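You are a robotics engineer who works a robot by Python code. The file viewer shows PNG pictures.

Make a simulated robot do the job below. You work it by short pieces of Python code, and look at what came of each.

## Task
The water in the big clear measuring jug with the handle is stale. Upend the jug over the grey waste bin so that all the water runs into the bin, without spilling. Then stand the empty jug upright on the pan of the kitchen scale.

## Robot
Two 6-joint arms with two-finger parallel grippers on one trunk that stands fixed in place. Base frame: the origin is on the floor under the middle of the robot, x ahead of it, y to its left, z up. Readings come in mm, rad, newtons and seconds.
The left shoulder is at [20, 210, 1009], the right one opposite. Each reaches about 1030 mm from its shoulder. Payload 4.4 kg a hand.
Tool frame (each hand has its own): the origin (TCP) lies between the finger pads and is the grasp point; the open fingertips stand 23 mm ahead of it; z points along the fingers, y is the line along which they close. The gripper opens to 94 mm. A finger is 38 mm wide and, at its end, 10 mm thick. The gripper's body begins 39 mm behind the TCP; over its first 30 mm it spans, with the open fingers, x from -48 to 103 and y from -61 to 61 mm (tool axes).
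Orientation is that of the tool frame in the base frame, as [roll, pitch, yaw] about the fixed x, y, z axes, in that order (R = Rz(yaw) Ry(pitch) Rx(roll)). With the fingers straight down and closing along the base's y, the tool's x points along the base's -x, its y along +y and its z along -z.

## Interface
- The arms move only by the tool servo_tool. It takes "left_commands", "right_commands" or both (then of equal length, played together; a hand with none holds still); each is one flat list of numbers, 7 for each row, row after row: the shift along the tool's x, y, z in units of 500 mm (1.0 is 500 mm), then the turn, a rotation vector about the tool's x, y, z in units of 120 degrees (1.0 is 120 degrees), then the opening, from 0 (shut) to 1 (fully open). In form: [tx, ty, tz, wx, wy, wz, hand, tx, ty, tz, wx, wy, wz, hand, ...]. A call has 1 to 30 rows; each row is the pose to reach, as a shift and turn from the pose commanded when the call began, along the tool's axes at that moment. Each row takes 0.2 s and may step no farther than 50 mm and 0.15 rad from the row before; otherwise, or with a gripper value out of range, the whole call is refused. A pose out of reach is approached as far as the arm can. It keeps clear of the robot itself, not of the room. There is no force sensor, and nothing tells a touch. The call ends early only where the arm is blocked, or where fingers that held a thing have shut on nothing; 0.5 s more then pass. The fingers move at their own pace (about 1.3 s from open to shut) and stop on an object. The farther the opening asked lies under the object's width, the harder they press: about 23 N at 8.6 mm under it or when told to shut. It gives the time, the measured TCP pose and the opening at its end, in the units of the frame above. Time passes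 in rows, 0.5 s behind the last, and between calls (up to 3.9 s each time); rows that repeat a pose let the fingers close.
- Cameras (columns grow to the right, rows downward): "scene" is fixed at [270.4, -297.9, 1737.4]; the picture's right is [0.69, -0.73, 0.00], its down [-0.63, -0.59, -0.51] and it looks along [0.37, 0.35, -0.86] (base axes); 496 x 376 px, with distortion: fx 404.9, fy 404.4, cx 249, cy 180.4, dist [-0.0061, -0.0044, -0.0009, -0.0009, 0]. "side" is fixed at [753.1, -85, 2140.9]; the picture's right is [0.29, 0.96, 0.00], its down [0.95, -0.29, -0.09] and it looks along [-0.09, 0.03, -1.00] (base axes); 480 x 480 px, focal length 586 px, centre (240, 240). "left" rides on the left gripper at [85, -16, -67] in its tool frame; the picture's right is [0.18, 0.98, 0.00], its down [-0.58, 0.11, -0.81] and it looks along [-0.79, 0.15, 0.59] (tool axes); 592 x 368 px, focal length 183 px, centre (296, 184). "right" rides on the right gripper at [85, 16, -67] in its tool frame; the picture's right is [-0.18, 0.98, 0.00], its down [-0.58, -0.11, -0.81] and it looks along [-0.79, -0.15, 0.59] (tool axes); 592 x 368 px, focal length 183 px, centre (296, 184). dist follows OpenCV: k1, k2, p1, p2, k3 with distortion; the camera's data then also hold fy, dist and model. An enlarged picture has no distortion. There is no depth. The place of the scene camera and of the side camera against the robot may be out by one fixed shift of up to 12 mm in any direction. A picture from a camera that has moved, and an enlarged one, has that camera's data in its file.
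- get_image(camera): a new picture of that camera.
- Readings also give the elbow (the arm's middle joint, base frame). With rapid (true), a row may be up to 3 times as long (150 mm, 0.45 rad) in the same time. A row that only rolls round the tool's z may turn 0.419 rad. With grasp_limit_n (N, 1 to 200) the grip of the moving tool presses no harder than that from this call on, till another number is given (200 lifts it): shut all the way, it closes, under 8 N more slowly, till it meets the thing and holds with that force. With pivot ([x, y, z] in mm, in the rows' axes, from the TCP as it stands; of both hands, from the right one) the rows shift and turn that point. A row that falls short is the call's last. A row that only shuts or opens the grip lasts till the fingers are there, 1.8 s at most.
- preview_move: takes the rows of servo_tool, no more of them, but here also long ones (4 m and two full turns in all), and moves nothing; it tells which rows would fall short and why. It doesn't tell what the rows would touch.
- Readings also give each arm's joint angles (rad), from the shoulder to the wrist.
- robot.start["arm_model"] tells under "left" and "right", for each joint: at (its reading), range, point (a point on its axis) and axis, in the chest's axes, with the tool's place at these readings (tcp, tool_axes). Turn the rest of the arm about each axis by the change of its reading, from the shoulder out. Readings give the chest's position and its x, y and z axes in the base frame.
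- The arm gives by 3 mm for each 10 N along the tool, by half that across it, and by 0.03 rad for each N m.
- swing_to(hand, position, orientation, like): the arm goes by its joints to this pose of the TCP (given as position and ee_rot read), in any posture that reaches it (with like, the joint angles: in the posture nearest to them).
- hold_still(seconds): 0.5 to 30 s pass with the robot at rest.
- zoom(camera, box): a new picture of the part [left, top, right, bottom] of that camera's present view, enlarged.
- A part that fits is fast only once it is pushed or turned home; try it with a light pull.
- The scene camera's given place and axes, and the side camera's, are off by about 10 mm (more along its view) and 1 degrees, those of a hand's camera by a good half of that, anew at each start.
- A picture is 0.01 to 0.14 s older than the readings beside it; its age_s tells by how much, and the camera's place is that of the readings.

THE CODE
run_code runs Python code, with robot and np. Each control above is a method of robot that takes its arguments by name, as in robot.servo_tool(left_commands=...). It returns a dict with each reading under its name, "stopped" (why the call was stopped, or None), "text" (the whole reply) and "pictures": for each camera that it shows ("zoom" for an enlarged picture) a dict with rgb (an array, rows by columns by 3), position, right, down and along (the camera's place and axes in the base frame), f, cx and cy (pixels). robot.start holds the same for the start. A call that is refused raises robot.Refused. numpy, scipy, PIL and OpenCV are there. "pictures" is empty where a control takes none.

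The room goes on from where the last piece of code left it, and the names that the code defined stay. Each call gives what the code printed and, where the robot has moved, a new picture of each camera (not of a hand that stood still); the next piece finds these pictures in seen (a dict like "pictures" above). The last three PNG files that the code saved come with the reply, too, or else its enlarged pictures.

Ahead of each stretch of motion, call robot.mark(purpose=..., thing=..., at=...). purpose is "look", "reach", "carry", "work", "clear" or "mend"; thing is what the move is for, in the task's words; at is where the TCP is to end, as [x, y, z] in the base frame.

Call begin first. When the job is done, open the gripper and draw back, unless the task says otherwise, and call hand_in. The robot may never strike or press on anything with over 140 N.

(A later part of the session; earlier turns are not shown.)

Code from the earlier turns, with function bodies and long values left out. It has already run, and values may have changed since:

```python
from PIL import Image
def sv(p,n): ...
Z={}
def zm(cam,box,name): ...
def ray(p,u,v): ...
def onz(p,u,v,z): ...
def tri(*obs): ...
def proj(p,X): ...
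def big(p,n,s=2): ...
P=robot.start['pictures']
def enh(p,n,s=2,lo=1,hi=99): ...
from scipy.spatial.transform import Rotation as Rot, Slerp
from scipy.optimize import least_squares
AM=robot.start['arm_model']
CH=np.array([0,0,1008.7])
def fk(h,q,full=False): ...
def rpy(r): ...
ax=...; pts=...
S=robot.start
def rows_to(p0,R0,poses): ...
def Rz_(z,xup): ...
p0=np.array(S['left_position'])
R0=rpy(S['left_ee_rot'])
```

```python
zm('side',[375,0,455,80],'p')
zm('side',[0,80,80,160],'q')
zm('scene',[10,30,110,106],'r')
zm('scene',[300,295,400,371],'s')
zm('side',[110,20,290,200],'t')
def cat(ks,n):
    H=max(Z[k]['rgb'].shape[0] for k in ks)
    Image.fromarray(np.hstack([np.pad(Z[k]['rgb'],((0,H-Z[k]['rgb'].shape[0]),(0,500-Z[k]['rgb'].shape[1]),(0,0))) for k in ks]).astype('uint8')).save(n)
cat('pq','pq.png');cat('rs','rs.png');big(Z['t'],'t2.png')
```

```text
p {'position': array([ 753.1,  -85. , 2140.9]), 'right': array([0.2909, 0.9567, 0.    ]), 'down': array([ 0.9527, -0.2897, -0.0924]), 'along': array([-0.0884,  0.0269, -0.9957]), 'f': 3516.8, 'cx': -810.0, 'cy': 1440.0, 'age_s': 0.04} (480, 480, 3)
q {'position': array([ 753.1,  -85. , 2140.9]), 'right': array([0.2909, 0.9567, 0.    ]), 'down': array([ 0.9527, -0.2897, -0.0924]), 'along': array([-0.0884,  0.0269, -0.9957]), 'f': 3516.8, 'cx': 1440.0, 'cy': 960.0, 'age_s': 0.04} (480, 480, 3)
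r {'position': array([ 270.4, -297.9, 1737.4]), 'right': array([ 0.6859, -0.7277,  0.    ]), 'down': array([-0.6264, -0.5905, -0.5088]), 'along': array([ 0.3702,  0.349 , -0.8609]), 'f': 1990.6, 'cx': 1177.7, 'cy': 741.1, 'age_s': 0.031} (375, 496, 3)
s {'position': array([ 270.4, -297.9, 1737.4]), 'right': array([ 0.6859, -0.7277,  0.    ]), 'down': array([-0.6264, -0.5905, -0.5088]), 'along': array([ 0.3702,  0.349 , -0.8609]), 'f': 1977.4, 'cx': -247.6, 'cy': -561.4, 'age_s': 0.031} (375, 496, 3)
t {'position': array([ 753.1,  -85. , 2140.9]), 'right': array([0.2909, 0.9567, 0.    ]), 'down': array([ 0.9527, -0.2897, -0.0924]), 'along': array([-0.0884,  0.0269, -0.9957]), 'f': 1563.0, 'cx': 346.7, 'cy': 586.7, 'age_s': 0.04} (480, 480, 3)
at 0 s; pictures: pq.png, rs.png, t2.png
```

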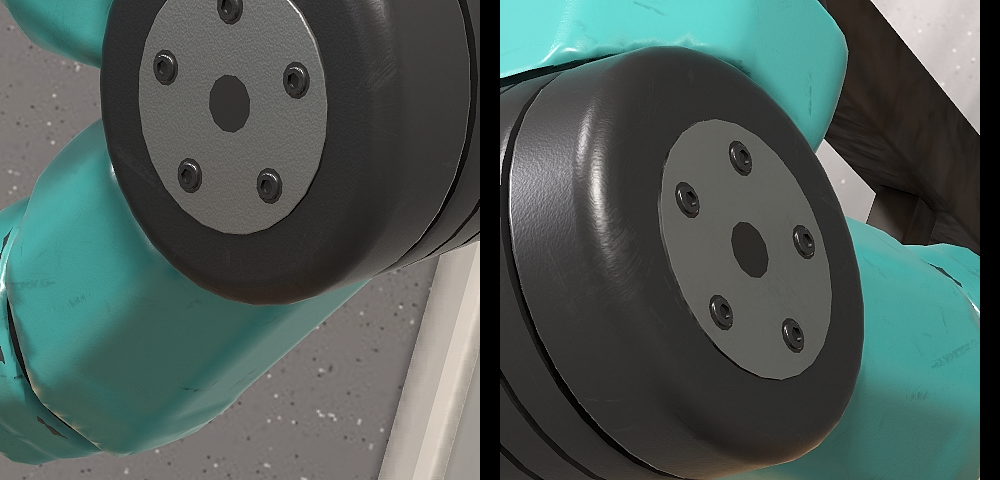

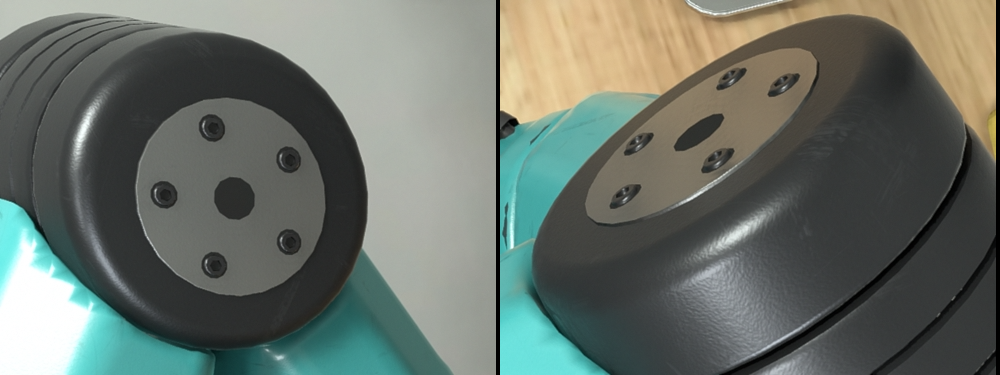

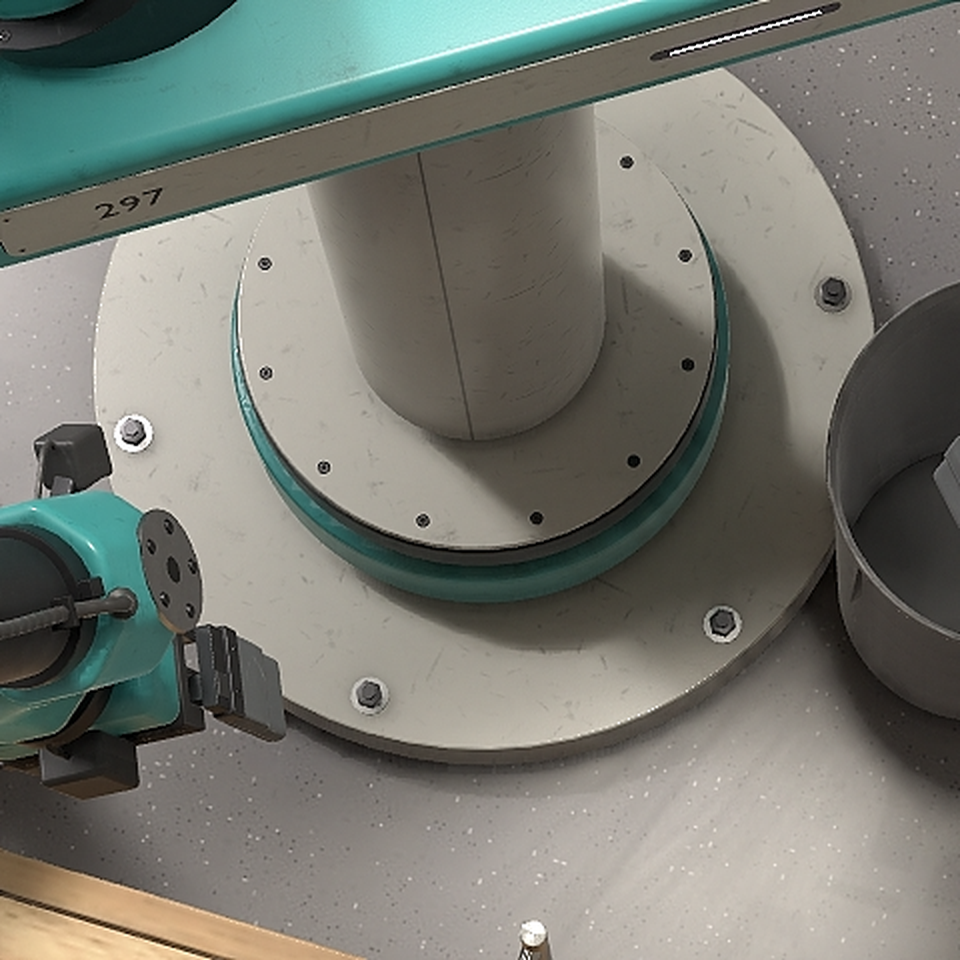

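```python
def corr(p,c):
    R=Rot.from_rotvec(c[3:6]).as_matrix(); q=dict(p)
    q['position']=np.array(p['position'])+c[:3]
    for k in('right','down','along'): q[k]=R@np.array(p[k])
    return q
def which(p): return 0 if abs(p['position'][0]-270.4)<1 else 1
FL=fk('left',AM['left']['at'],True);FR=fk('right',AM['right']['at'],True)
free={'c1':[('d',67/2,394/2),('e',620/2,119/2)],'c2':[('d',97/2,385/2),('e',614/2,151/2)],'c3':[('i',632/2,30/2),('o',608/2,787/2)],
's1':[('n',158/2,343/2),('m',668/2,262/2)],'s2':[('n',227/2,327/2),('m',646/2,338/2)],'s3':[('n',290/2,500/2),('m',458/2,280/2)],'s4':[('n',219/2,517/2),('m',481/2,205/2)],
'gl':[('d',449/2,612/2),('e',116/2,247/2)],'bolt':[('c',388,350),('t',722/2,621/2)]}
names=list(free)
X0=np.concatenate([tri(*[(Z[k],u,v) for k,u,v in free[n]])[0] for n in names])
def res(x):
    C=[x[0:6],x[6:12]]; we,el=x[12:14]; br,ba,bz=x[14:17]; X=dict(zip(names,x[17:].reshape(-1,3))); r=[]
    def ob(k,u,v,P_,s):
        p=corr(Z[k],C[which(Z[k])]); dist=(P_-p['position'])@p['along']
        r.extend((proj(p,P_)[0]-[u,v])*dist/p['f']/s)
    for n in names:
        for k,u,v in free[n]: ob(k,u,v,X[n],.7)
    wl=FL[2][5]-we*FL[3][5]; wr=FR[2][5]+we*FR[3][5]; eL=FL[2][3]-el*FL[3][3]; eR=FR[2][3]+el*FR[3][3]
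    ob('j',385/2,331/2,wl,1);ob('k',503/2,352/2,wl,1);ob('l',581/2,375/2,wr,1)
    ob('p',229,103,eL,1);ob('r',234.5,198,eL,1);ob('q',250,250,eR,1);ob('s',199,132,eR,1)
    ob('j',238/2,552/2,FL[0]+FL[1]@[18,-56,22],2);ob('j',293/2,653/2,FL[0]+FL[1]@[-18,-56,22],2)
    ob('k',678/2,674/2,FL[0]+FL[1]@[18,-56,22],2);ob('k',753/2,588/2,FL[0]+FL[1]@[-18,-56,22],2)
    ob('l',737/2,512/2,FR[0]+FR[1]@[18,56,22],2);ob('l',747/2,626/2,FR[0]+FR[1]@[-18,56,22],2)
    for i,(u,v) in enumerate([(133,431),(369,693),(722,621),(833,291)]):
        B=np.array([br*np.cos(ba+(i-2)*np.pi/3),br*np.sin(ba+(i-2)*np.pi/3),bz]); ob('t',u/2,v/2,B,3)
        if i==2: r.extend((B-X['bolt'])/3)
    r.extend([(X['c2'][2]-X['c3'][2])/.5,(X['s1'][2]-X['s3'][2])/.5,(X['s2'][2]-X['s4'][2])/.5])
    for c in C: r.extend(c[:3]/12); r.extend(c[3:]/.015)
    return np.array(r)
sol=least_squares(res,np.concatenate([np.zeros(12),[50,70,240,.5,30],X0]),x_scale='jac')
np.set_printoptions(suppress=True,precision=3,linewidth=150)
print(sol.cost,sol.x[:17]);print(dict(zip(names,sol.x[17:].reshape(-1,3).round(1))));print(sol.fun.round(1))
CC=[sol.x[:6],sol.x[6:12]]
def cz(p):
    if isinstance(p,str): p=Z[p]
    return corr(p,CC[which(p)])
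```

```text
2.637361360307407 [  0.622   0.971   8.996   0.005   0.001   0.006   7.771  -5.853  -3.593   0.008  -0.001   0.009 109.536  51.356 244.847   0.443  55.556]
{'c1': array([780.6, 252. , 798.4]), 'c2': array([798.2, 242.2, 800. ]), 'c3': array([1132.7,   23.5,  799.9]), 's1': array([ 651.5, -187.6,  818. ]), 's2': array([ 671.8, -200.5,  817.7]), 's3': array([ 638.7, -250.8,  818. ]), 's4': array([ 618.6, -237.8,  817.7]), 'gl': array([768.1, -60.4, 890.2]), 'bolt': array([221.5, 105. ,  56.2])}
[ 0.2  0.1  0.1 -0.2 -0.4  0.3  0.   0.5  0.2 -0.4 -0.1 -0.3  0.2  0.2  0.2 -0.1  0.1 -0.   0.  -0.  -0.2 -0.2 -0.3  0.1 -0.1 -0.  -0.1  0.1  0.1
  0.   0.  -0.  -0.1  0.2  0.1  0.2 -0.1 -0.1  0.1 -0.3 -0.1  0.1 -0.1 -0.1  0.1  0.2  0.1  0.2  0.   0.1  0.6 -0.  -0.1 -0.3  0.2 -0.3 -0.4 -0.4
 -0.4  0.3 -0.  -0.2 -0.2 -0.2 -0.1 -0.1  0.  -0.  -0.1  0.  -0.2 -0.  -0.3  0.2  0.  -0.   0.1  0.1  0.7  0.3  0.1  0.4  0.6 -0.5 -0.3  0.5 -0.1
  0.6]
at 0 s; pictures: none, as the robot has not moved
```

```python
def circfit(obs,x0,zfix=None):
    def f(x):
        z=x[3] if zfix is None else zfix
        return [np.linalg.norm(onz(p,u,v,z)[:2]-x[:2])-x[2] for p,u,v in obs]
    s=least_squares(f,x0); return s.x.round(1),np.abs(s.fun).max().round(1)
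def L(k,pts,s=2): return [(cz(k),u/s,v/s) for u,v in pts]
water=L('i',[(171,280),(752,365),(490,546),(420,96),(300,492),(650,510),(250,148)])+L('o',[(590,350),(360,602),(380,126),(520,532),(250,580),(530,195)])
print('water',circfit(water,[1025,-5,50,830]))
base=L('i',[(131,415),(160,515),(270,618),(450,669),(600,632)])+L('o',[(320,75),(230,95),(170,135)])
print('base',circfit(base,[1025,-5,50,800]),circfit(base,[1025,-5,50,800],801.5))
rim=L('g',[(238,500),(270,360),(400,265),(560,237),(680,255),(290,630)])+L('o',[(735,460),(668,258),(560,165),(400,787),(640,690),(250,745),(700,605)])
print('rim',circfit(rim,[1025,-5,60,950]))
print('handle root near',tri(*L('g',[(372,340)]),*L('h',[(503,388)])))
print('handle root far',tri(*L('g',[(496,293)]),*L('h',[(473,566)])))
for z in (900,915,930): print(z,[onz(cz('h'),u/2,v/2,z).round(1) for u,v in [(822,510),(790,435),(755,613),(750,455),(733,568)]])
for z in (820,840,860): print(z,[onz(cz('h'),u/2,v/2,z).round(1) for u,v in [(535,268),(607,287),(640,308),(593,400)]],onz(cz('g'),170/2,565/2,z).round(1))
binr=L('c',[(108,190),(250,51),(357,155),(215,299),(300,263),(140,268),(150,94),(320,72)],1)+L('j',[(80,540),(665,540),(370,817),(300,254),(150,345),(130,695),(580,740)])
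print('bin rim',circfit(binr,[270,270,100,270]))
binb=L('c',[(384,210),(340,300),(280,321)],1)+L('j',[(320,922),(150,850),(470,860)])
print('bin base',circfit(binb,[270,270,100,0]),circfit(binb,[270,270,100,0],3))
print('glass',circfit(L('d',[(377,610),(521,615),(445,550),(450,675)])+L('e',[(44,247),(188,247),(116,174),(116,320)]),[760,-60,40,890]))
print('wall',[onz(cz('k'),u/2,v/2,0).round() for u,v in [(0,432),(990,226)]],onz(cz('e'),672/2,0,0).round(),onz(cz('e'),495/2,660/2,0).round())
print('unit',tri((cz('d'),676/2,220/2),(cz('e'),238/2,540/2)),onz(cz(P['scene']),455,252,1075))
print('scale corners',[onz(cz('n'),u/2,v/2,818).round() for u,v in [(75,203),(680,70),(888,535),(245,695)]])
print('jar',onz(cz(P['side']),83,217,880),'sponge',onz(cz(P['scene']),427,328,830))
print('front right',onz(cz(P['side']),66,168,800))
```

```text
water (array([1027.2,   -4.6,   49.6,  832.7]), np.float64(2.6))
base (array([1025.2,   -4.8,   50.6,  800.9]), np.float64(0.3)) (array([1025.2,   -4.9,   50.8,  800. ]), np.float64(0.5))
rim (array([1024.2,   -6.4,   60.7,  944.7]), np.float64(0.9))
handle root near (array([1040.7,   49.9,  931.4]), [0.6, 0.6])
handle root far (array([1059.4,   39.4,  935.7]), [0.6, 0.6])
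900 [array([1074.6,   88. ,  900. ]), array([1064.4,   86.9,  900. ]), array([1084.5,   75.8,  900. ]), array([1065.3,   81.2,  900. ]), array([1078.3,   74.8,  900. ])]
915 [array([1070.8,   85.8,  915. ]), array([1060.7,   84.7,  915. ]), array([1080.6,   73.8,  915. ]), array([1061.6,   79.1,  915. ]), array([1074.4,   72.8,  915. ])]
930 [array([1067. ,   83.7,  930. ]), array([1057. ,   82.6,  930. ]), array([1076.7,   71.8,  930. ]), array([1057.9,   77. ,  930. ]), array([1070.6,   70.8,  930. ])]
820 [array([1052.6,   71.4,  820. ]), array([1057.8,   80.2,  820. ]), array([1061.8,   83.7,  820. ]), array([1071.8,   73.8,  820. ])] [1074.2   91.4  820. ]
840 [array([1048.2,   69. ,  840. ]), array([1053.3,   77.6,  840. ]), array([1057.3,   81. ,  840. ]), array([1067.1,   71.3,  840. ])] [1056.9   83.   840. ]
860 [array([1043.7,   66.5,  860. ]), array([1048.8,   75. ,  860. ]), array([1052.7,   78.4,  860. ]), array([1062.4,   68.8,  860. ])] [1039.5   74.6  860. ]
bin rim (array([231.2, 290.4, 119.6, 266.2]), np.float64(2.4))
bin base (array([232.6, 291. , 101.5,  17.6]), np.float64(0.5)) (array([232.1, 292.7,  99.8,   0. ]), np.float64(0.9))
glass (array([768. , -60.3,  39.9, 890.9]), np.float64(0.5))
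wall [array([219., 855.,   0.]), array([695., 544.,  -0.])] [698. 539.   0.] [1240.  191.    0.]
unit (array([ 913.1,  -50.5, 1078.3]), [1.4, 1.4]) [ 700.331 -380.974 1075.   ]
scale corners [array([ 672., -136.,  818.]), array([ 855., -257.,  818.]), array([ 761., -396.,  818.]), array([ 579., -278.,  818.])]
jar [ 506.956 -359.202  880.   ] sponge [ 658.709 -455.026  830.   ]
front right [ 369.326 -384.397  800.   ]
at 0 s; pictures: none, as the robot has not moved
```

```python
IDX=[0,1,3,4,5,6]
RG=np.array(AM['left']['range'])[IDX]
def q7(x): q=np.zeros(7); q[IDX]=x; return q
def ik(p,R,q0,h='left',lim=True):
    def f(x):
        T,RT=fk(h,q7(x)); return np.r_[T-p,Rot.from_matrix(R.T@RT).as_rotvec()*200]
    x0=np.array(q0)[IDX]
    s=least_squares(f,np.clip(x0,RG[:,0]+1e-3,RG[:,1]-1e-3),bounds=(RG[:,0],RG[:,1])) if lim else least_squares(f,x0,method='lm')
    return q7(s.x),np.linalg.norm(s.fun)
def allik(p,R,n=30):
    out=[];rng=np.random.default_rng(0);best=1e9
    for i in range(n):
        q,e=ik(np.array(p,float),R,q7(rng.uniform(RG[:,0],RG[:,1])*[.4,1,1,1,1,1]));best=min(best,e)
        if e<.5 and not any(np.abs(q-o).max()<.05 for o in out): out.append(q)
    return out if out else best
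def ori(yaw,pitch,roll):
    # pitch: down positive; roll 0: camera up, +90: camera to the right
    y,p=np.radians([yaw,pitch]); z=np.array([np.cos(y)*np.cos(p),np.sin(y)*np.cos(p),-np.sin(p)]); x=np.array([np.cos(y)*np.sin(p),np.sin(y)*np.sin(p),np.cos(p)])
    return np.stack([x,np.cross(z,x),z],1)@Rot.from_euler('z',roll,degrees=True).as_matrix()
def show(n,p,R):
    o=allik(p,R,16); print(n)
    if isinstance(o,list):
        for q in o:
            F=fk('left',q,True); print('   ',q[IDX].round(2),'elbow',F[2][3].round(),'wrist',F[2][5].round(),'cap',(F[2][5]-109.5*F[3][5]).round())
    else: print('   none',o)
show('R1',[965,8,920],ori(-12,42,90))
show('R1 end',[800,110,922],ori(-12,86,90))
show('body',[975,6,835],ori(-12,30,0))
show('R2',[1008,52,958],ori(5,25,0))
for y in(-30,-10,10): show('handle %d'%y,[880,180,885],ori(y,0,0))
for y in(-10,): show('scale %d'%y,[735,-180,903],ori(y,0,0))
for y in(-90,-45,0,45): show('bin %d'%y,[231-100*np.sin(np.radians(y)),291+100*np.cos(np.radians(y)),430],ori(y,0,0))
```

```text
R1
    [-0.27  1.34  0.73 -0.79  0.4   2.12] elbow [ 468.  116. 1113.] wrist [ 836.   35. 1038.] cap [780. -48. 996.]
    [-0.13  1.4   0.4   2.8  -0.56 -1.58] elbow [ 484.  165. 1065.] wrist [ 836.   35. 1038.] cap [ 858.  143. 1037.]
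R1 end
    [-0.24  1.05  1.09 -0.4   1.04  1.8 ] elbow [ 435.  181. 1227.] wrist [ 788.  113. 1099.] cap [ 741.   13. 1097.]
    [-0.07  1.07  0.92  2.77 -1.13 -1.56] elbow [ 449.  244. 1196.] wrist [ 788.  112. 1099.] cap [ 812.  219. 1099.]
body
    [-0.08  1.49  0.49  2.69 -0.17  0.09] elbow [ 488.  172. 1021.] wrist [825.  38. 923.] cap [852. 144. 932.]
    [-0.1   1.44  0.79 -2.44  0.13 -1.05] elbow [ 487.  174. 1044.] wrist [825.  38. 924.] cap [790. 101. 841.]
R2
    [-0.19  1.39  0.68 -1.78  0.4  -1.56] elbow [ 479.  144. 1079.] wrist [ 848.   38. 1033.] cap [802.  35. 934.]
handle -30
    [0.19 1.14 1.13 2.1  0.8  0.43] elbow [ 454.  341. 1129.] wrist [727. 268. 885.] cap [776. 355. 931.]
handle -10
    [ 0.16  1.13  1.33  2.72  0.87 -0.08] elbow [ 455.  330. 1138.] wrist [706. 211. 885.] cap [725. 318. 876.]
    [-0.04  1.12  1.45 -0.16 -0.94  2.88] elbow [ 458.  251. 1171.] wrist [706. 211. 885.] cap [687. 107. 913.]
handle 10
    [-0.12  1.16  1.33  0.33 -1.01  2.6 ] elbow [ 462.  211. 1166.] wrist [706. 149. 885.] cap [722.  57. 942.]
scale -10
    [-0.61  1.24  1.47  0.49 -1.13  2.6 ] elbow [ 394.    3. 1203.] wrist [ 561. -149.  903.] cap [ 544. -242.  960.]
bin -90
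    [0.85 1.68 1.24 0.68 1.39 0.14] elbow [322. 504. 803.] wrist [331. 468. 430.] cap [439. 468. 446.]
bin -45
    [ 1.19  1.65  1.37  1.18  1.37 -0.14] elbow [194. 586. 788.] wrist [177. 487. 430.] cap [253. 564. 415.]
    [ 1.3   1.62  1.75 -1.99 -1.23  2.68] elbow [144. 609. 795.] wrist [177. 487. 430.] cap [107. 418. 479.]
bin 0
    [ 1.49  1.74  1.55  1.65  1.58 -0.5 ] elbow [ 55. 594. 741.] wrist [ 54. 391. 430.] cap [ 54. 487. 378.]
    [ 1.46  1.71  1.95 -1.47 -1.63  2.27] elbow [ 70. 601. 754.] wrist [ 54. 391. 430.] cap [ 54. 320. 513.]
bin 45
   none 14.86845970768313
at 0 s; pictures: none, as the robot has not moved
```

```python
def totool(X): return (FL[1].T@(X-FL[0])).round()
print('cam cube',totool(tri(*L('j',[(358,128)]),*L('k',[(265,665)]))[0]))
print('back box',totool(tri(*L('j',[(535,596)]),*L('k',[(607,395)]))[0]))
def boxpts(x,y,z,st=12):
    g=[np.linspace(a,b,max(2,int(abs(b-a)/st)+1)) for a,b in (x,y,z)]
    return np.array(np.meshgrid(*g)).reshape(3,-1).T
BODY=np.vstack([boxpts((-32,32),(-61,61),(-105,-39)),boxpts((-65,-30),(-25,25),(-120,-55)),boxpts((72,122),(-42,8),(-100,-48)),boxpts((30,90),(-25,8),(-125,-75))])
def robot_spheres(q,w):
    T,R,pts,ax=fk('left',q,True)
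    F=np.vstack([boxpts((-19,19),(s*w/2,s*(w/2+14)),(-39,23)) for s in(-1,1)])
    out={'fing':(F@R.T+T,0),'body':(BODY@R.T+T,0)}
    out['wrist']=(np.array([T-R[:,2]*s for s in np.linspace(130,235,6)]),48)
    c=pts[5]-70.6*ax[5]
    out['j6']=(np.array([pts[5]-s*ax[5] for s in (0,35,70)]),52)
    out['fore']=(np.array([c+ax[4]*s for s in np.linspace(0,260,10)]),52)
    out['elb']=(np.array([pts[3]+(pts[4]-pts[3])*s for s in (0,.5,1)]),80)
    return out
U=np.array([.837,-.547,0]);V=np.array([.547,.837,0])
def sdbox(X,u,v,z):
    Y=np.stack([X@U,X@V,X[:,2]],1);lo=np.array([u[0],v[0],z[0]]);hi=np.array([u[1],v[1],z[1]])
    d=np.maximum(lo-Y,Y-hi);return np.linalg.norm(np.maximum(d,0),axis=1)+np.minimum(d.max(1),0)
def sdcyl(X,c,r,z):
    d=np.stack([np.linalg.norm(X[:,:2]-c,axis=1)-r,np.maximum(z[0]-X[:,2],X[:,2]-z[1])],1);return np.linalg.norm(np.maximum(d,0),axis=1)+np.minimum(d.max(1),0)
def sdseg(X,a,b,r):
    a=np.array(a,float);b=np.array(b,float);t=np.clip((X-a)@(b-a)/((b-a)@(b-a)),0,1);return np.linalg.norm(X-a-t[:,None]*(b-a),axis=1)-r
def sdab(X,lo,hi):
    d=np.maximum(np.array(lo)-X,X-np.array(hi));return np.linalg.norm(np.maximum(d,0),axis=1)+np.minimum(d.max(1),0)
uc=np.array([913,-50.5,0])
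OBS={'counter':lambda X:sdbox(X,(515,940),(-120,639),(0,800)),'pulls':lambda X:sdbox(X,(478,515),(170,350),(0,760)),
'unit':lambda X:sdbox(X,(uc@U-15,960),(55,uc@V+3),(1072,1500)),'wall':lambda X:832-X@V,'back':lambda X:945-X@U,
'glass':lambda X:sdcyl(X,[768,-60],41,(800,892)),'jar':lambda X:sdcyl(X,[507,-359],40,(800,920)),'bin':lambda X:sdcyl(X,[231,291],121,(0,268)),
'col':lambda X:np.minimum(sdcyl(X,[0,0],90,(0,900)),sdcyl(X,[0,0],170,(0,200))),'trunk':lambda X:sdab(X,(-130,-250,650),(130,250,880)),
'rarm':lambda X:np.min([sdseg(X,(408,-351,1227),(418,-310,1108),85),sdseg(X,(418,-310,1108),(351,-217,884),55),sdseg(X,(338,-300,915),(352,-240,740),70)],0)}
def clear(qs,ws,extra=None):
    best={}
    for i,(q,w) in enumerate(zip(qs,ws)):
        Sx=robot_spheres(q,w)
        if extra is not None:
            T,R=fk('left',q);Sx['jug']=(extra@R.T+T,0)
        for o,f in OBS.items():
            for n,(X,r) in Sx.items():
                dd=f(X).min()-r
                if o not in best or dd<best[o][0]: best[o]=(int(dd),n,i)
    return {k:v for k,v in best.items() if v[0]<150}
JC=np.array([1025,-5,800.]); YAW=-12.1
A_=np.array([np.cos(np.radians(YAW)),np.sin(np.radians(YAW)),0]);UP=np.array([0,0,1.])
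def hook(al,th,w=None,zr=12):
    a,t=np.radians([al,th]);m=np.radians(86-al-th)
    wn=(23+zr)*np.tan(m)+5.7/np.cos(m)
    rim=JC-50.7*A_+(-4.3*np.cos(a)-145*np.sin(a))*A_+(145*np.cos(a)-4.3*np.sin(a))*UP
    R=ori(YAW,th,90)
    return rim+R[:,1]*wn/2+R[:,2]*zr,R,wn
pH,RH,wH=hook(0,43); print(pH,wH)
qH,e_=ik(pH,RH,q7([-0.27,1.34,0.73,-0.79,0.4,2.12]));print(qH,e_)
pP=pH-RH[:,2]*65;qP,e_=ik(pP,RH,qH);print(pP,qP,e_)
qs=[qH]
for al in np.linspace(0,24,7):
    p,R,w=hook(al,43+19*al/24);q,e_=ik(p,R,qs[-1]);qs.append(q);print(al,p,round(w,1),q[IDX],round(e_,2))
print(clear(qs+[qP],[50]*9))
q0=np.array(AM['left']['at'])
qs=[q0+(qP-q0)*s for s in np.linspace(0,1,15)]
print(np.array([fk('left',q)[0] for q in qs]).round());print(clear(qs,[94]*15))
```

```text
cam cube [ 97. -18. -82.]
back box [-39.   5. -24.]
[966.322   7.579 922.031] 40.43179454308016
[-0.276  1.362  0.     0.663 -0.703  0.45   2.025] 3.843526688767765e-13
[919.84   17.544 966.361] [-0.268  1.121  0.     1.125 -1.145  0.308  2.493] 9.223674460707047e-13
0.0 [966.322   7.579 922.031] 40.4 [-0.276  1.362  0.663 -0.703  0.45   2.025] 0.0
4.0 [958.076   9.347 924.504] 32.3 [-0.283  1.348  0.662 -0.643  0.515  1.972] 0.0
8.0 [949.672  11.149 925.537] 25.6 [-0.288  1.337  0.662 -0.596  0.579  1.933] 0.0
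12.0 [941.256  12.953 925.356] 19.9 [-0.293  1.328  0.66  -0.558  0.642  1.902] 0.0
16.0 [932.938  14.736 924.107] 14.8 [-0.296  1.323  0.654 -0.526  0.705  1.876] 0.0
20.0 [924.812  16.478 921.891] 10.1 [-0.298  1.323  0.644 -0.497  0.769  1.853] 0.0
24.0 [916.967  18.16  918.782] 5.7 [-0.3    1.326  0.628 -0.472  0.834  1.832] 0.0
{'counter': (77, 'fing', 0), 'unit': (15, 'body', 8), 'back': (92, 'fing', 0), 'glass': (62, 'body', 7)}
[[354. 224. 694.]
 [405. 213. 688.]
 [454. 200. 685.]
 [503. 187. 687.]
 [552. 173. 693.]
 [599. 159. 703.]
 [644. 144. 717.]
 [688. 129. 735.]
 [730. 114. 757.]
 [769.  98. 783.]
 [806.  82. 812.]
 [840.  65. 846.]
 [871.  49. 883.]
 [897.  33. 923.]
 [920.  18. 966.]]
{'counter': (-55, 'fing', 7), 'pulls': (32, 'body', 7), 'unit': (15, 'body', 14), 'back': (123, 'fing', 14), 'glass': (-8, 'body', 11), 'trunk': (95, 'body', 0)}
at 0 s; pictures: none, as the robot has not moved
```

```python
def bez(P_,s):
    P_=[np.array(p,float) for p in P_]
    while len(P_)>1: P_=[a+(b-a)*s for a,b in zip(P_[:-1],P_[1:])]
    return P_[0]
def ss(s): s=np.clip(s,0,1); return s*s*(3-2*s)
def ik3(p,q):
    q=np.array(q,float)
    def f(x): q[[0,1,3]]=x; return fk('left',q)[0]-p
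    s=least_squares(f,q[[0,1,3]].copy(),method='lm'); q[[0,1,3]]=s.x; return q
def retime(fun,vl=42,vr=.135,a0=3,a1=3,N=120):
    S_=np.linspace(0,1,N+1);Pz=[fun(s) for s in S_]
    c=np.r_[0,np.cumsum([max(np.linalg.norm(b[0]-a[0])/vl,Rot.from_matrix(a[1].T@b[1]).magnitude()/vr,1e-6) for a,b in zip(Pz[:-1],Pz[1:])])]
    n=1
    while True:
        i=np.arange(n);v=np.minimum(1,np.minimum((i+.7)/(a0+.7),(n-i-.3)/(a1+.7)))
        if v.sum()>=c[-1]: break
        n+=1
    return [fun(s) for s in np.interp(np.cumsum(v)/v.sum()*c[-1],c,S_)]
CUR={'p':np.array(S['left_position']),'R':rpy(S['left_ee_rot']),'q':np.array(S['left_joint angles'])}
def track(poses,extra=None,verbose=True):
    qs=[CUR['q']];es=[]
    for p,R,g in poses:
        q,e=ik(p,R,qs[-1]);qs.append(q);es.append(e)
    if verbose: print(np.c_[[p[0] for p in poses],np.array(qs)[1:,IDX],es].round(2))
    print('rows',len(poses),'maxerr',round(max(es),2),'max dq',np.abs(np.diff(qs,axis=0)).max(0)[IDX]);print(clear(qs[1:],[p[2]*94 for p in poses],extra));return qs
def prev(poses):
    r=robot.preview_move(left_commands=rows_to(CUR['p'],CUR['R'],poses));print(r['text'])
def go(poses,**kw):
    r=robot.servo_tool(left_commands=rows_to(CUR['p'],CUR['R'],poses),**kw)
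    CUR.update(p=np.array(poses[-1][0],float),R=poses[-1][1],q=np.array(r['left_joint angles']),r=r)
    print('t',r['time'],'stopped',r['stopped'],'pos',r['left_position'],'err',(np.array(r['left_position'])-CUR['p']).round(1),'rot err',Rot.from_matrix(rpy(r['left_ee_rot'])@CUR['R'].T).as_rotvec().round(3),'w',r['left_gripper_width'],'q',r['left_joint angles'])
    return r
pP=pH-A_*42+UP*23;qP,e_=ik(pP,RH,qH);print(pP,qP,e_)
def f1(s):
    p=bez([CUR['p'],[400,215,900],[600,130,960],pP],s)
    q=q0+(qP-q0)*s; q[4]=qP[4]*ss((s-.35)/.65); q[5]=q0[5]+(qP[5]-q0[5])*ss(s/.6)
    q=ik3(p,q); return p,fk('left',q)[1],1.0
path1=retime(f1);track(path1);prev(path1)
```

```text
[925.255  16.383 945.031] [-0.255  1.157  0.     1.105 -1.187  0.292  2.529] 3.106414758121116e-13
[[356.14 224.41 701.11   0.14   0.89   2.51  -0.    -0.35   0.03   0.  ]
 [361.05 223.15 719.13   0.12   0.85   2.52  -0.    -0.34   0.1    0.  ]
 [370.93 220.21 747.01   0.08   0.78   2.54   0.    -0.31   0.23   0.  ]
 [388.79 214.25 783.02   0.03   0.68   2.53  -0.    -0.23   0.41   0.  ]
 [411.06 206.29 814.95  -0.02   0.61   2.49  -0.    -0.13   0.59   0.  ]
 [436.92 196.72 842.29  -0.06   0.56   2.42  -0.    -0.03   0.76   0.  ]
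 [466.14 185.71 865.63  -0.1    0.54   2.34  -0.     0.08   0.93   0.  ]
 [499.23 173.13 885.76  -0.13   0.54   2.26  -0.06   0.17   1.1    0.  ]
 [534.15 159.83 902.    -0.17   0.56   2.17  -0.16   0.24   1.26   0.  ]
 [570.29 146.1  914.89  -0.2    0.58   2.1   -0.29   0.28   1.41   0.  ]
 [607.21 132.13 924.97  -0.22   0.62   2.03  -0.43   0.29   1.56   0.  ]
 [644.67 118.05 932.69  -0.23   0.66   1.96  -0.58   0.29   1.69   0.  ]
 [682.46 103.95 938.45  -0.24   0.7    1.88  -0.72   0.29   1.82   0.  ]
 [720.49  89.88 942.54  -0.25   0.76   1.79  -0.84   0.29   1.95   0.  ]
 [758.68  75.88 945.24  -0.25   0.81   1.7   -0.96   0.29   2.06   0.  ]
 [796.96  61.98 946.74  -0.25   0.88   1.59  -1.05   0.29   2.18   0.  ]
 [835.3   48.19 947.21  -0.25   0.95   1.47  -1.12   0.29   2.29   0.  ]
 [873.7   34.52 946.79  -0.25   1.03   1.33  -1.16   0.29   2.39   0.  ]
 [901.73  24.63 945.99  -0.25   1.1    1.22  -1.18   0.29   2.47   0.  ]
 [918.67  18.69 945.32  -0.25   1.14   1.14  -1.19   0.29   2.51   0.  ]
 [925.26  16.38 945.03  -0.26   1.16   1.1   -1.19   0.29   2.53   0.  ]]
rows 21 maxerr 0.0 max dq [0.052 0.092 0.139 0.146 0.108 0.179]
{'counter': (84, 'fing', 20), 'unit': (29, 'body', 20), 'back': (118, 'fing', 20), 'glass': (64, 'body', 18), 'trunk': (96, 'body', 0)}
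every row is in reach
at 0 s; pictures: scene, side
```

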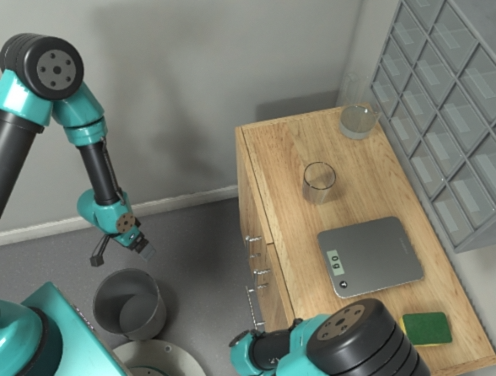

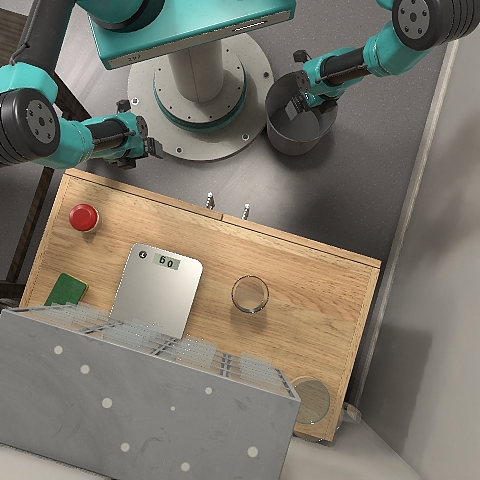

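```python
robot.mark(purpose='reach',thing='big clear measuring jug (near rim)',at=[float(x) for x in pH])
r=go(path1)
print(r['left_elbow'],list(r['pictures']))
```

```text
t 4.7 stopped None pos [926.2, 17.3, 946.5] err [0.9 0.9 1.5] rot err [ 0.002  0.002 -0.002] w 93.9 q [-0.257, 1.159, 0.0, 1.094, -1.154, 0.298, 2.494]
[448.8, 156.7, 1189.2] []
at 5 s; pictures: scene, left, side
```

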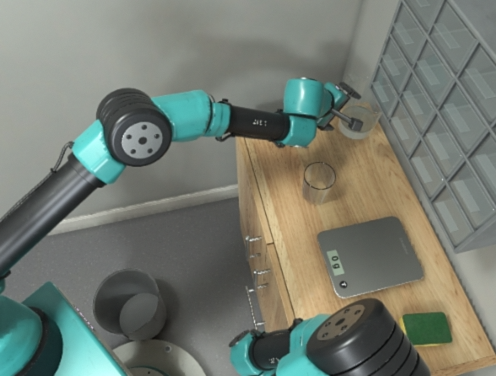

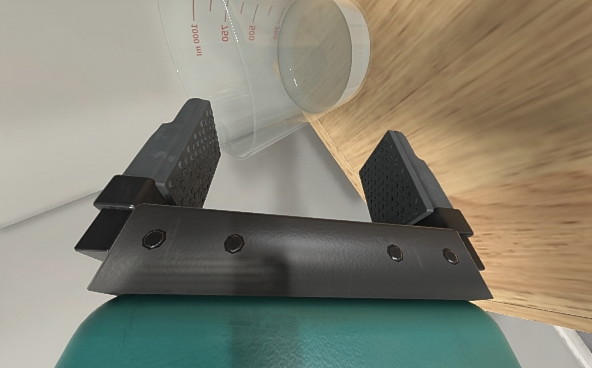

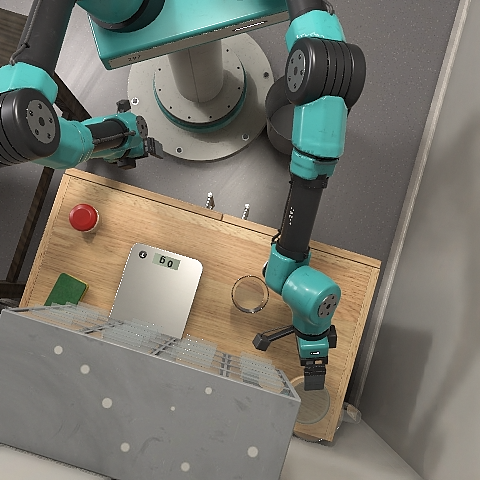

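```python
from PIL import ImageDraw
def jugmodel(c,Rj):
    t=np.linspace(0,2*np.pi,48)
    pts=[np.c_[50.7*np.cos(t),50.7*np.sin(t),0*t+1],np.c_[60.7*np.cos(t),60.7*np.sin(t),0*t+145]]
    t=np.linspace(0,2*np.pi,12)
    for z in(45,120): pts.append(np.c_[94+6*np.cos(t),11*np.sin(t),0*t+z])
    return np.vstack(pts)@Rj.T+c
def RZ(d): return Rot.from_euler('z',d,degrees=True).as_matrix()
def meas():
    r=CUR['r'];return np.array(r['left_position']),rpy(r['left_ee_rot']),r['left_gripper_width']
def fingpts():
    T,R,w=meas()
    return np.array([[x,s*y,z] for x in(-19,19) for s in(-1,1) for y,z in((w/2,23),(w/2+10,23),(w/2,-20))])@R.T+T
def over(p,sets,n,s=2,e=False):
    x=np.asarray(p['rgb']).astype(float)
    if e: l,h=np.percentile(x,[1,99]); x=np.clip((x-l)/(h-l),0,1)*255
    im=Image.fromarray(x.astype('uint8'));im=im.resize((im.width*s,im.height*s),Image.LANCZOS);D=ImageDraw.Draw(im)
    for X,c in zip(sets,['red','blue','yellow']):
        for u,v in proj(p,X)*s: D.ellipse([u-1.5,v-1.5,u+1.5,v+1.5],fill=c)
    im.save(n)
def zq(cam,box,name):
    Z[name]=robot.zoom(camera=cam,box=box)['pictures']['zoom'];return Z[name] if cam in('left','right') else cz(name)
JM=jugmodel(JC,RZ(63))
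over(zq('left',[100,0,480,236],'u'),[JM,fingpts()],'u.png')
over(zq('side',[270,340,380,450],'v'),[JM,fingpts()],'v.png')
over(zq('scene',[290,65,395,145],'w'),[JM,fingpts()],'w.png')
```

```text
at 5 s; pictures: u.png, v.png, w.png
```

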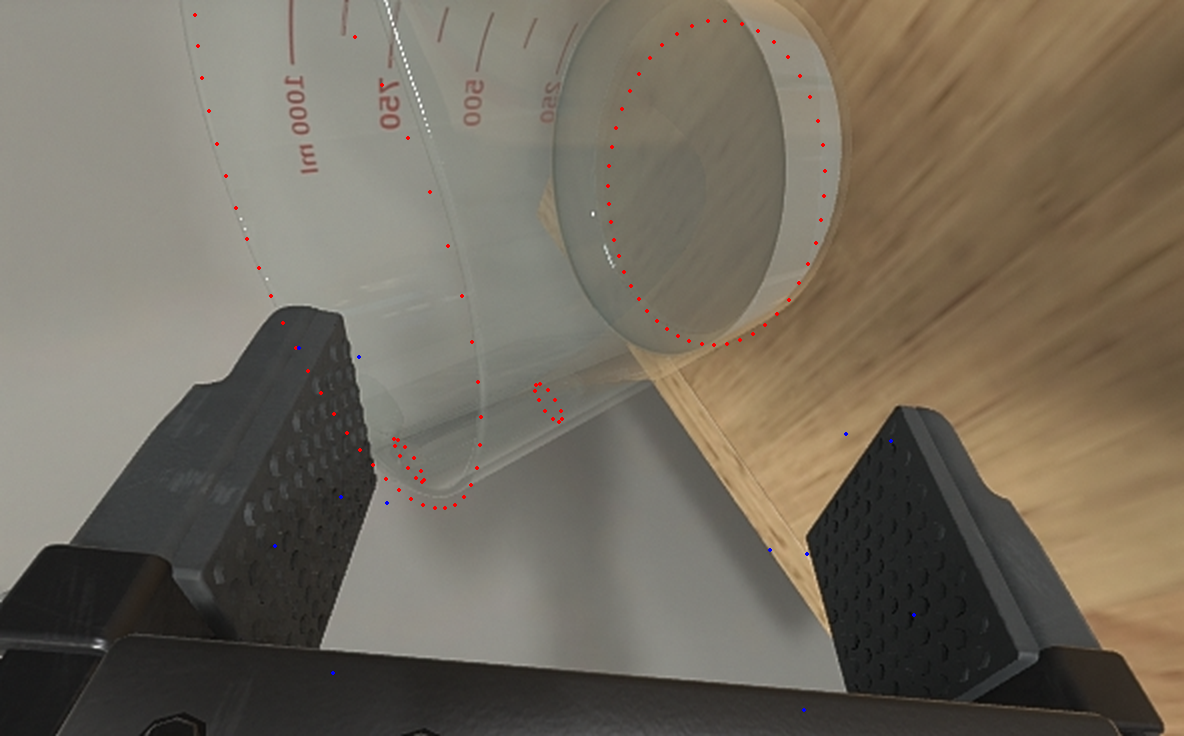

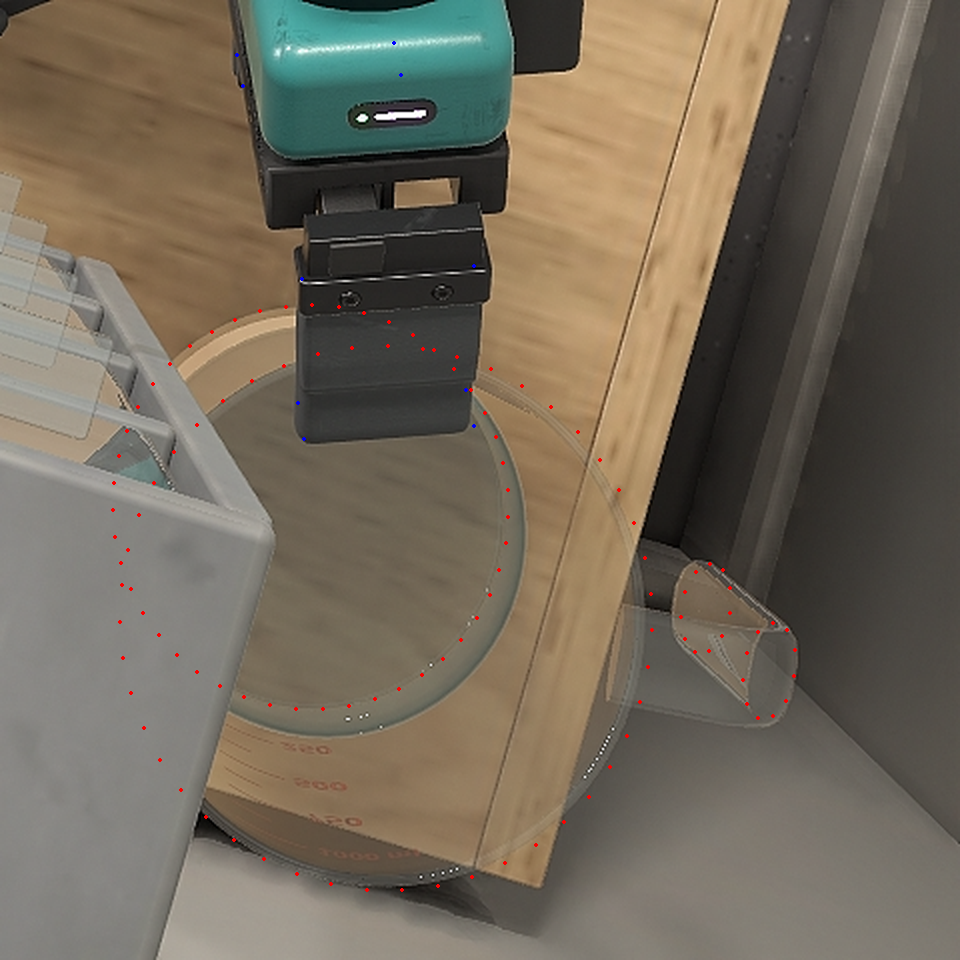

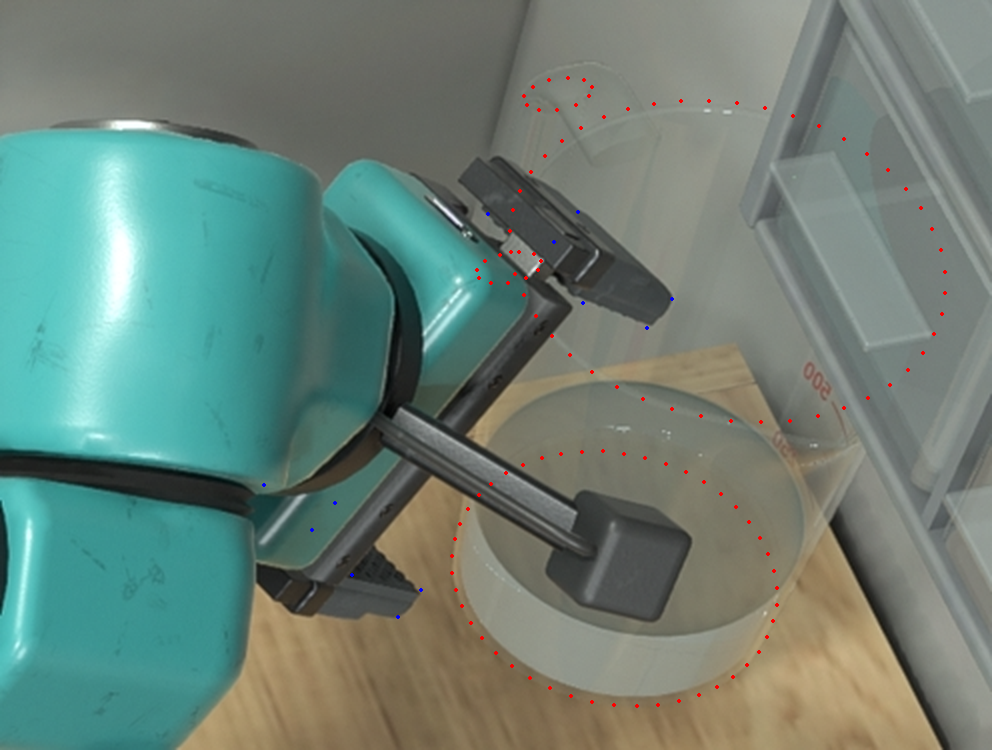

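```python
poses=[]
for s in (.12,.38,.66,.9,1.0):
    poses.append((pP+(pH-pP)*s,RH,(94+(46-94)*s)/94))
for al in (1.5,4.5,8,11.5,15,18.5,21.5,23.5,24):
    p,R,w=hook(al,43+19*al/24)
    poses.append((p,R,(w+2.5)/94 if al<21 else (8/94 if al<23 else 0)))
poses.append((p,R,0))
print([round(x[2]*94) for x in poses]);track(poses,verbose=False)
pv=robot.preview_move(left_commands=rows_to(CUR['p'],CUR['R'],poses))['text'];print(pv)
if 'every row' in pv:
    robot.mark(purpose='reach',thing='big clear measuring jug (grip its near rim)',at=[float(x) for x in p])
    r=go(poses)
    Rt=Rot.from_rotvec(-np.cross(UP,A_)*np.radians(24)).as_matrix();B=JC-50.7*A_
    Jc=B+Rt@(JC-B);JR=Rt@RZ(63);JM=jugmodel(Jc,JR)
    over(zq('left',[100,0,480,236],'u'),[JM,fingpts()],'u.png')
    over(zq('side',[260,320,380,440],'v'),[JM,fingpts()],'v.png')
    over(zq('scene',[285,70,390,150],'w'),[JM,fingpts()],'w.png')
```

```text
[88, 76, 62, 51, 46, 40, 34, 28, 23, 19, 14, 8, 0, 0, 0]
rows 15 maxerr 0.0 max dq [0.006 0.057 0.127 0.136 0.056 0.141]
{'counter': (79, 'fing', 3), 'unit': (31, 'body', 0), 'back': (94, 'fing', 4), 'glass': (62, 'body', 13)}
every row is in reach
t 7.8 stopped None pos [916.4, 18.1, 920.6] err [-0.6 -0.1  1.8] rot err [ 0.001  0.001 -0.001] w 6.8 q [-0.298, 1.325, 0.0, 0.63, -0.471, 0.834, 1.829]
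at 8 s; pictures: scene, left, side, u.png, v.png, w.png
```

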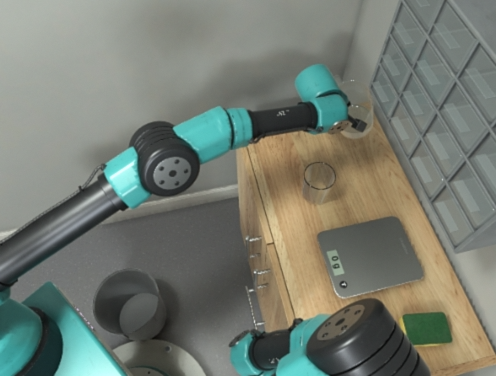

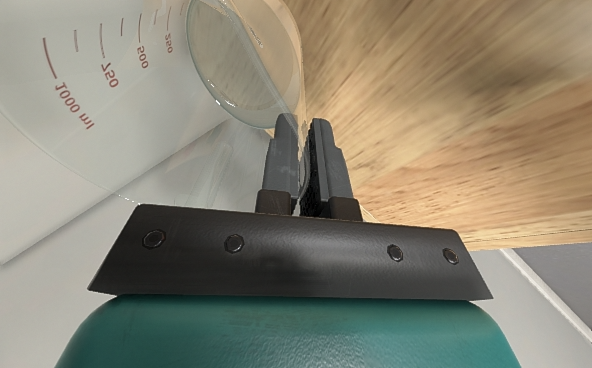

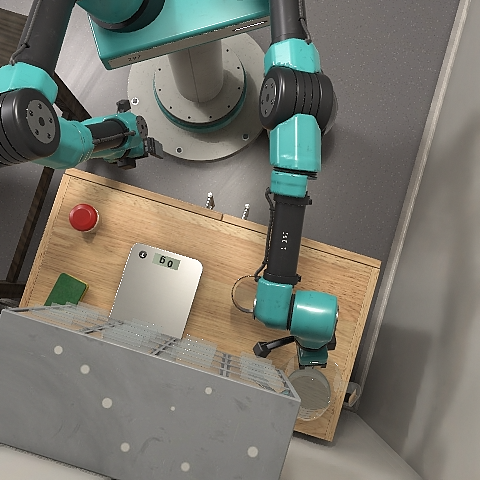

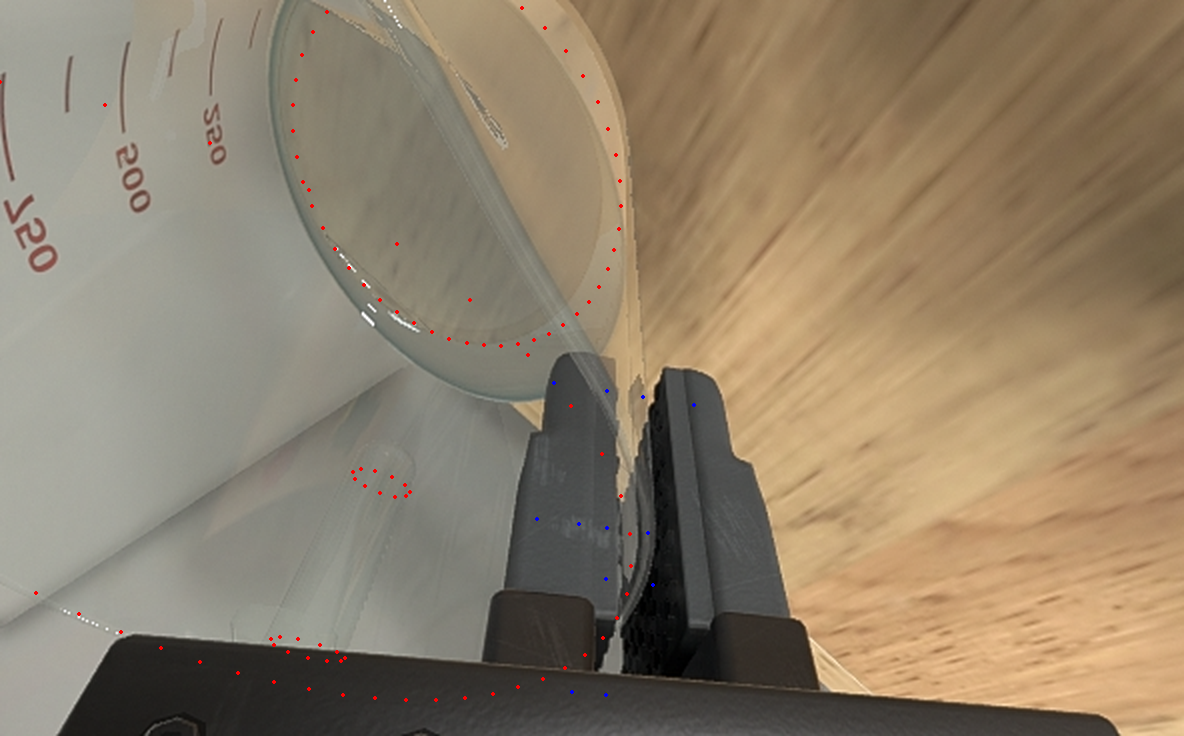

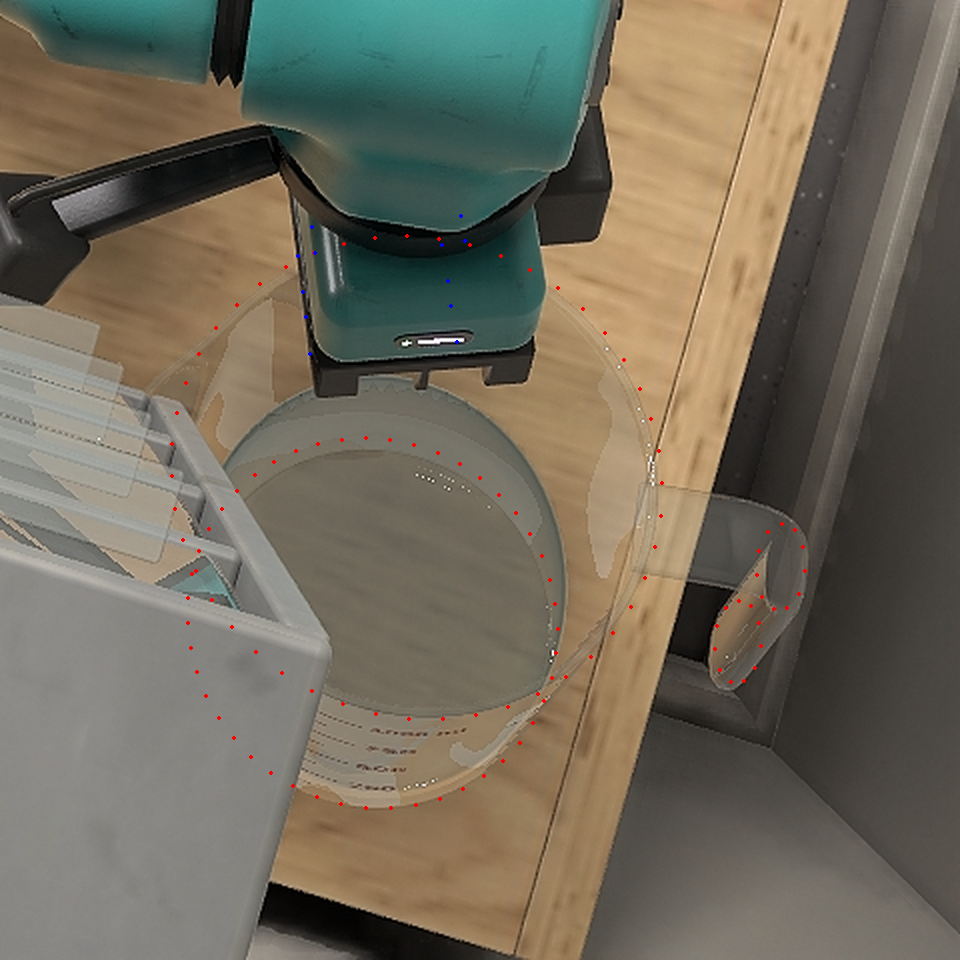

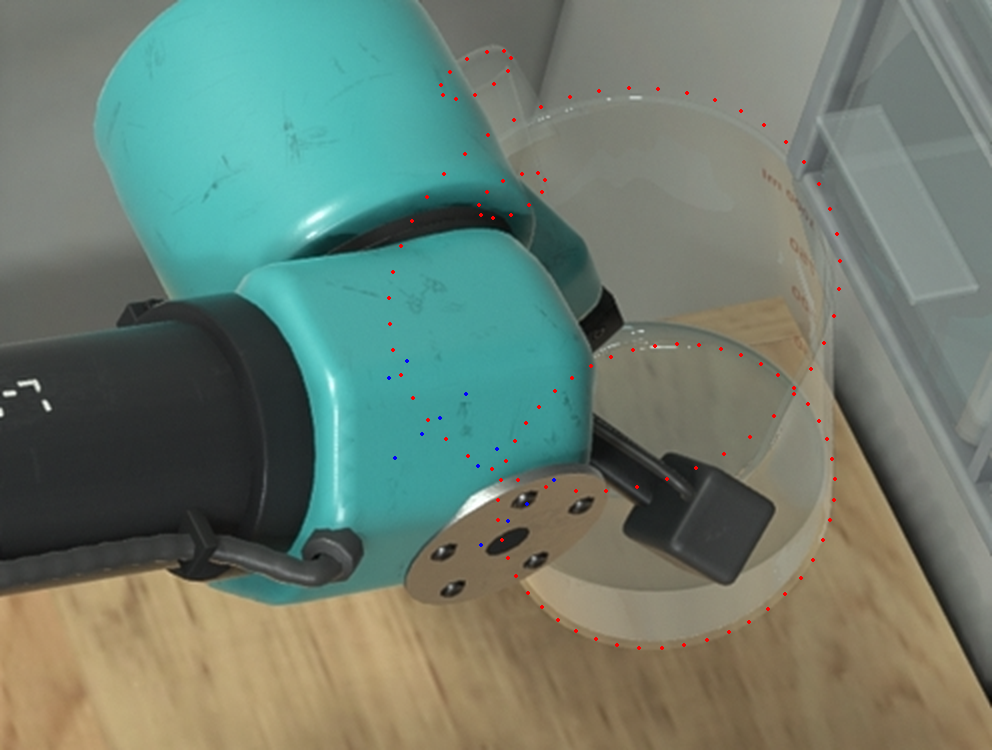

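```python
T_,R_,_=meas()
Jt_R=R_.T@JR; Jt_c=R_.T@(Jc-T_)
def tool_for(c,Rj):
    R=Rj@Jt_R.T; return c-R@Jt_c,R
J2=np.array([875,75,800.]);HY=93
pE,RE=tool_for(J2,RZ(HY));print(pE,RE)
pA,RA=CUR['p'].copy(),CUR['R'].copy()
def f2(s):
    Rj=RZ((HY-63)*ss(s/.9))@Rot.from_rotvec(-np.cross(UP,A_)*np.radians(24)*(1-ss(s/.85))).as_matrix()@RZ(63)
    R=Rj@Jt_R.T
    p=pA+(pE-pA)*ss(s/.92)
    low=(jugmodel(p+R@Jt_c,Rj)[:,2].min()-1)-800
    p[2]+=-low+18*np.sin(np.pi*s)-1.5
    return p,R,0
path2=retime(f2,vl=16,vr=.07,a0=2,a1=4);qs=track(path2,extra=jugmodel(Jt_c,Jt_R))
Rg=ori(HY-90,0,0);pg=J2+RZ(HY)@[94,0,85]-Rg[:,2]*12
show('handle',pg,Rg);show('pre',pg-Rg[:,2]*45,Rg)
```

```text
[821.041  57.385 934.712] [[ 0.306 -0.95   0.065]
 [-0.952 -0.305  0.021]
 [-0.    -0.069 -0.998]]
[[915.81  18.63 922.87  -0.3    1.32   0.62  -0.47   0.85   1.84   0.  ]
 [910.37  20.86 929.15  -0.31   1.31   0.64  -0.48   0.88   1.87   0.  ]
 [901.53  24.47 935.52  -0.31   1.29   0.65  -0.49   0.93   1.93   0.  ]
 [892.63  28.11 940.21  -0.32   1.28   0.67  -0.49   0.98   1.98   0.  ]
 [883.66  31.78 943.81  -0.32   1.26   0.68  -0.49   1.03   2.03   0.  ]
 [874.61  35.48 946.49  -0.32   1.25   0.69  -0.48   1.08   2.07   0.  ]
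 [865.46  39.22 948.31  -0.32   1.24   0.71  -0.47   1.12   2.12   0.  ]
 [856.17  43.02 949.26  -0.32   1.23   0.72  -0.45   1.16   2.16   0.  ]
 [846.69  46.9  949.23  -0.32   1.21   0.75  -0.44   1.19   2.21   0.  ]
 [836.86  50.92 947.94  -0.32   1.2    0.78  -0.42   1.21   2.26   0.  ]
 [828.56  54.31 945.37  -0.31   1.18   0.81  -0.4    1.22   2.3    0.  ]
 [822.11  56.95 940.73  -0.31   1.16   0.85  -0.4    1.2    2.34   0.  ]
 [821.04  57.38 935.49  -0.31   1.16   0.87  -0.4    1.19   2.35   0.  ]
 [821.04  57.38 933.21  -0.31   1.17   0.87  -0.41   1.18   2.35   0.  ]]
rows 14 maxerr 0.0 max dq [0.006 0.017 0.045 0.019 0.051 0.055]
{'counter': (0, 'jug', 13), 'unit': (16, 'body', 6), 'back': (43, 'jug', 0), 'glass': (64, 'body', 0)}
handle
    [-0.11  1.12  1.47  0.19 -1.04  2.69] elbow [ 456.  220. 1182.] wrist [681. 159. 885.] cap [687.  61. 933.]
pre
    [-0.12  1.07  1.63  0.19 -1.16  2.71] elbow [ 446.  224. 1205.] wrist [636. 157. 885.] cap [642.  57. 931.]
at 8 s; pictures: none, as the robot has not moved
```

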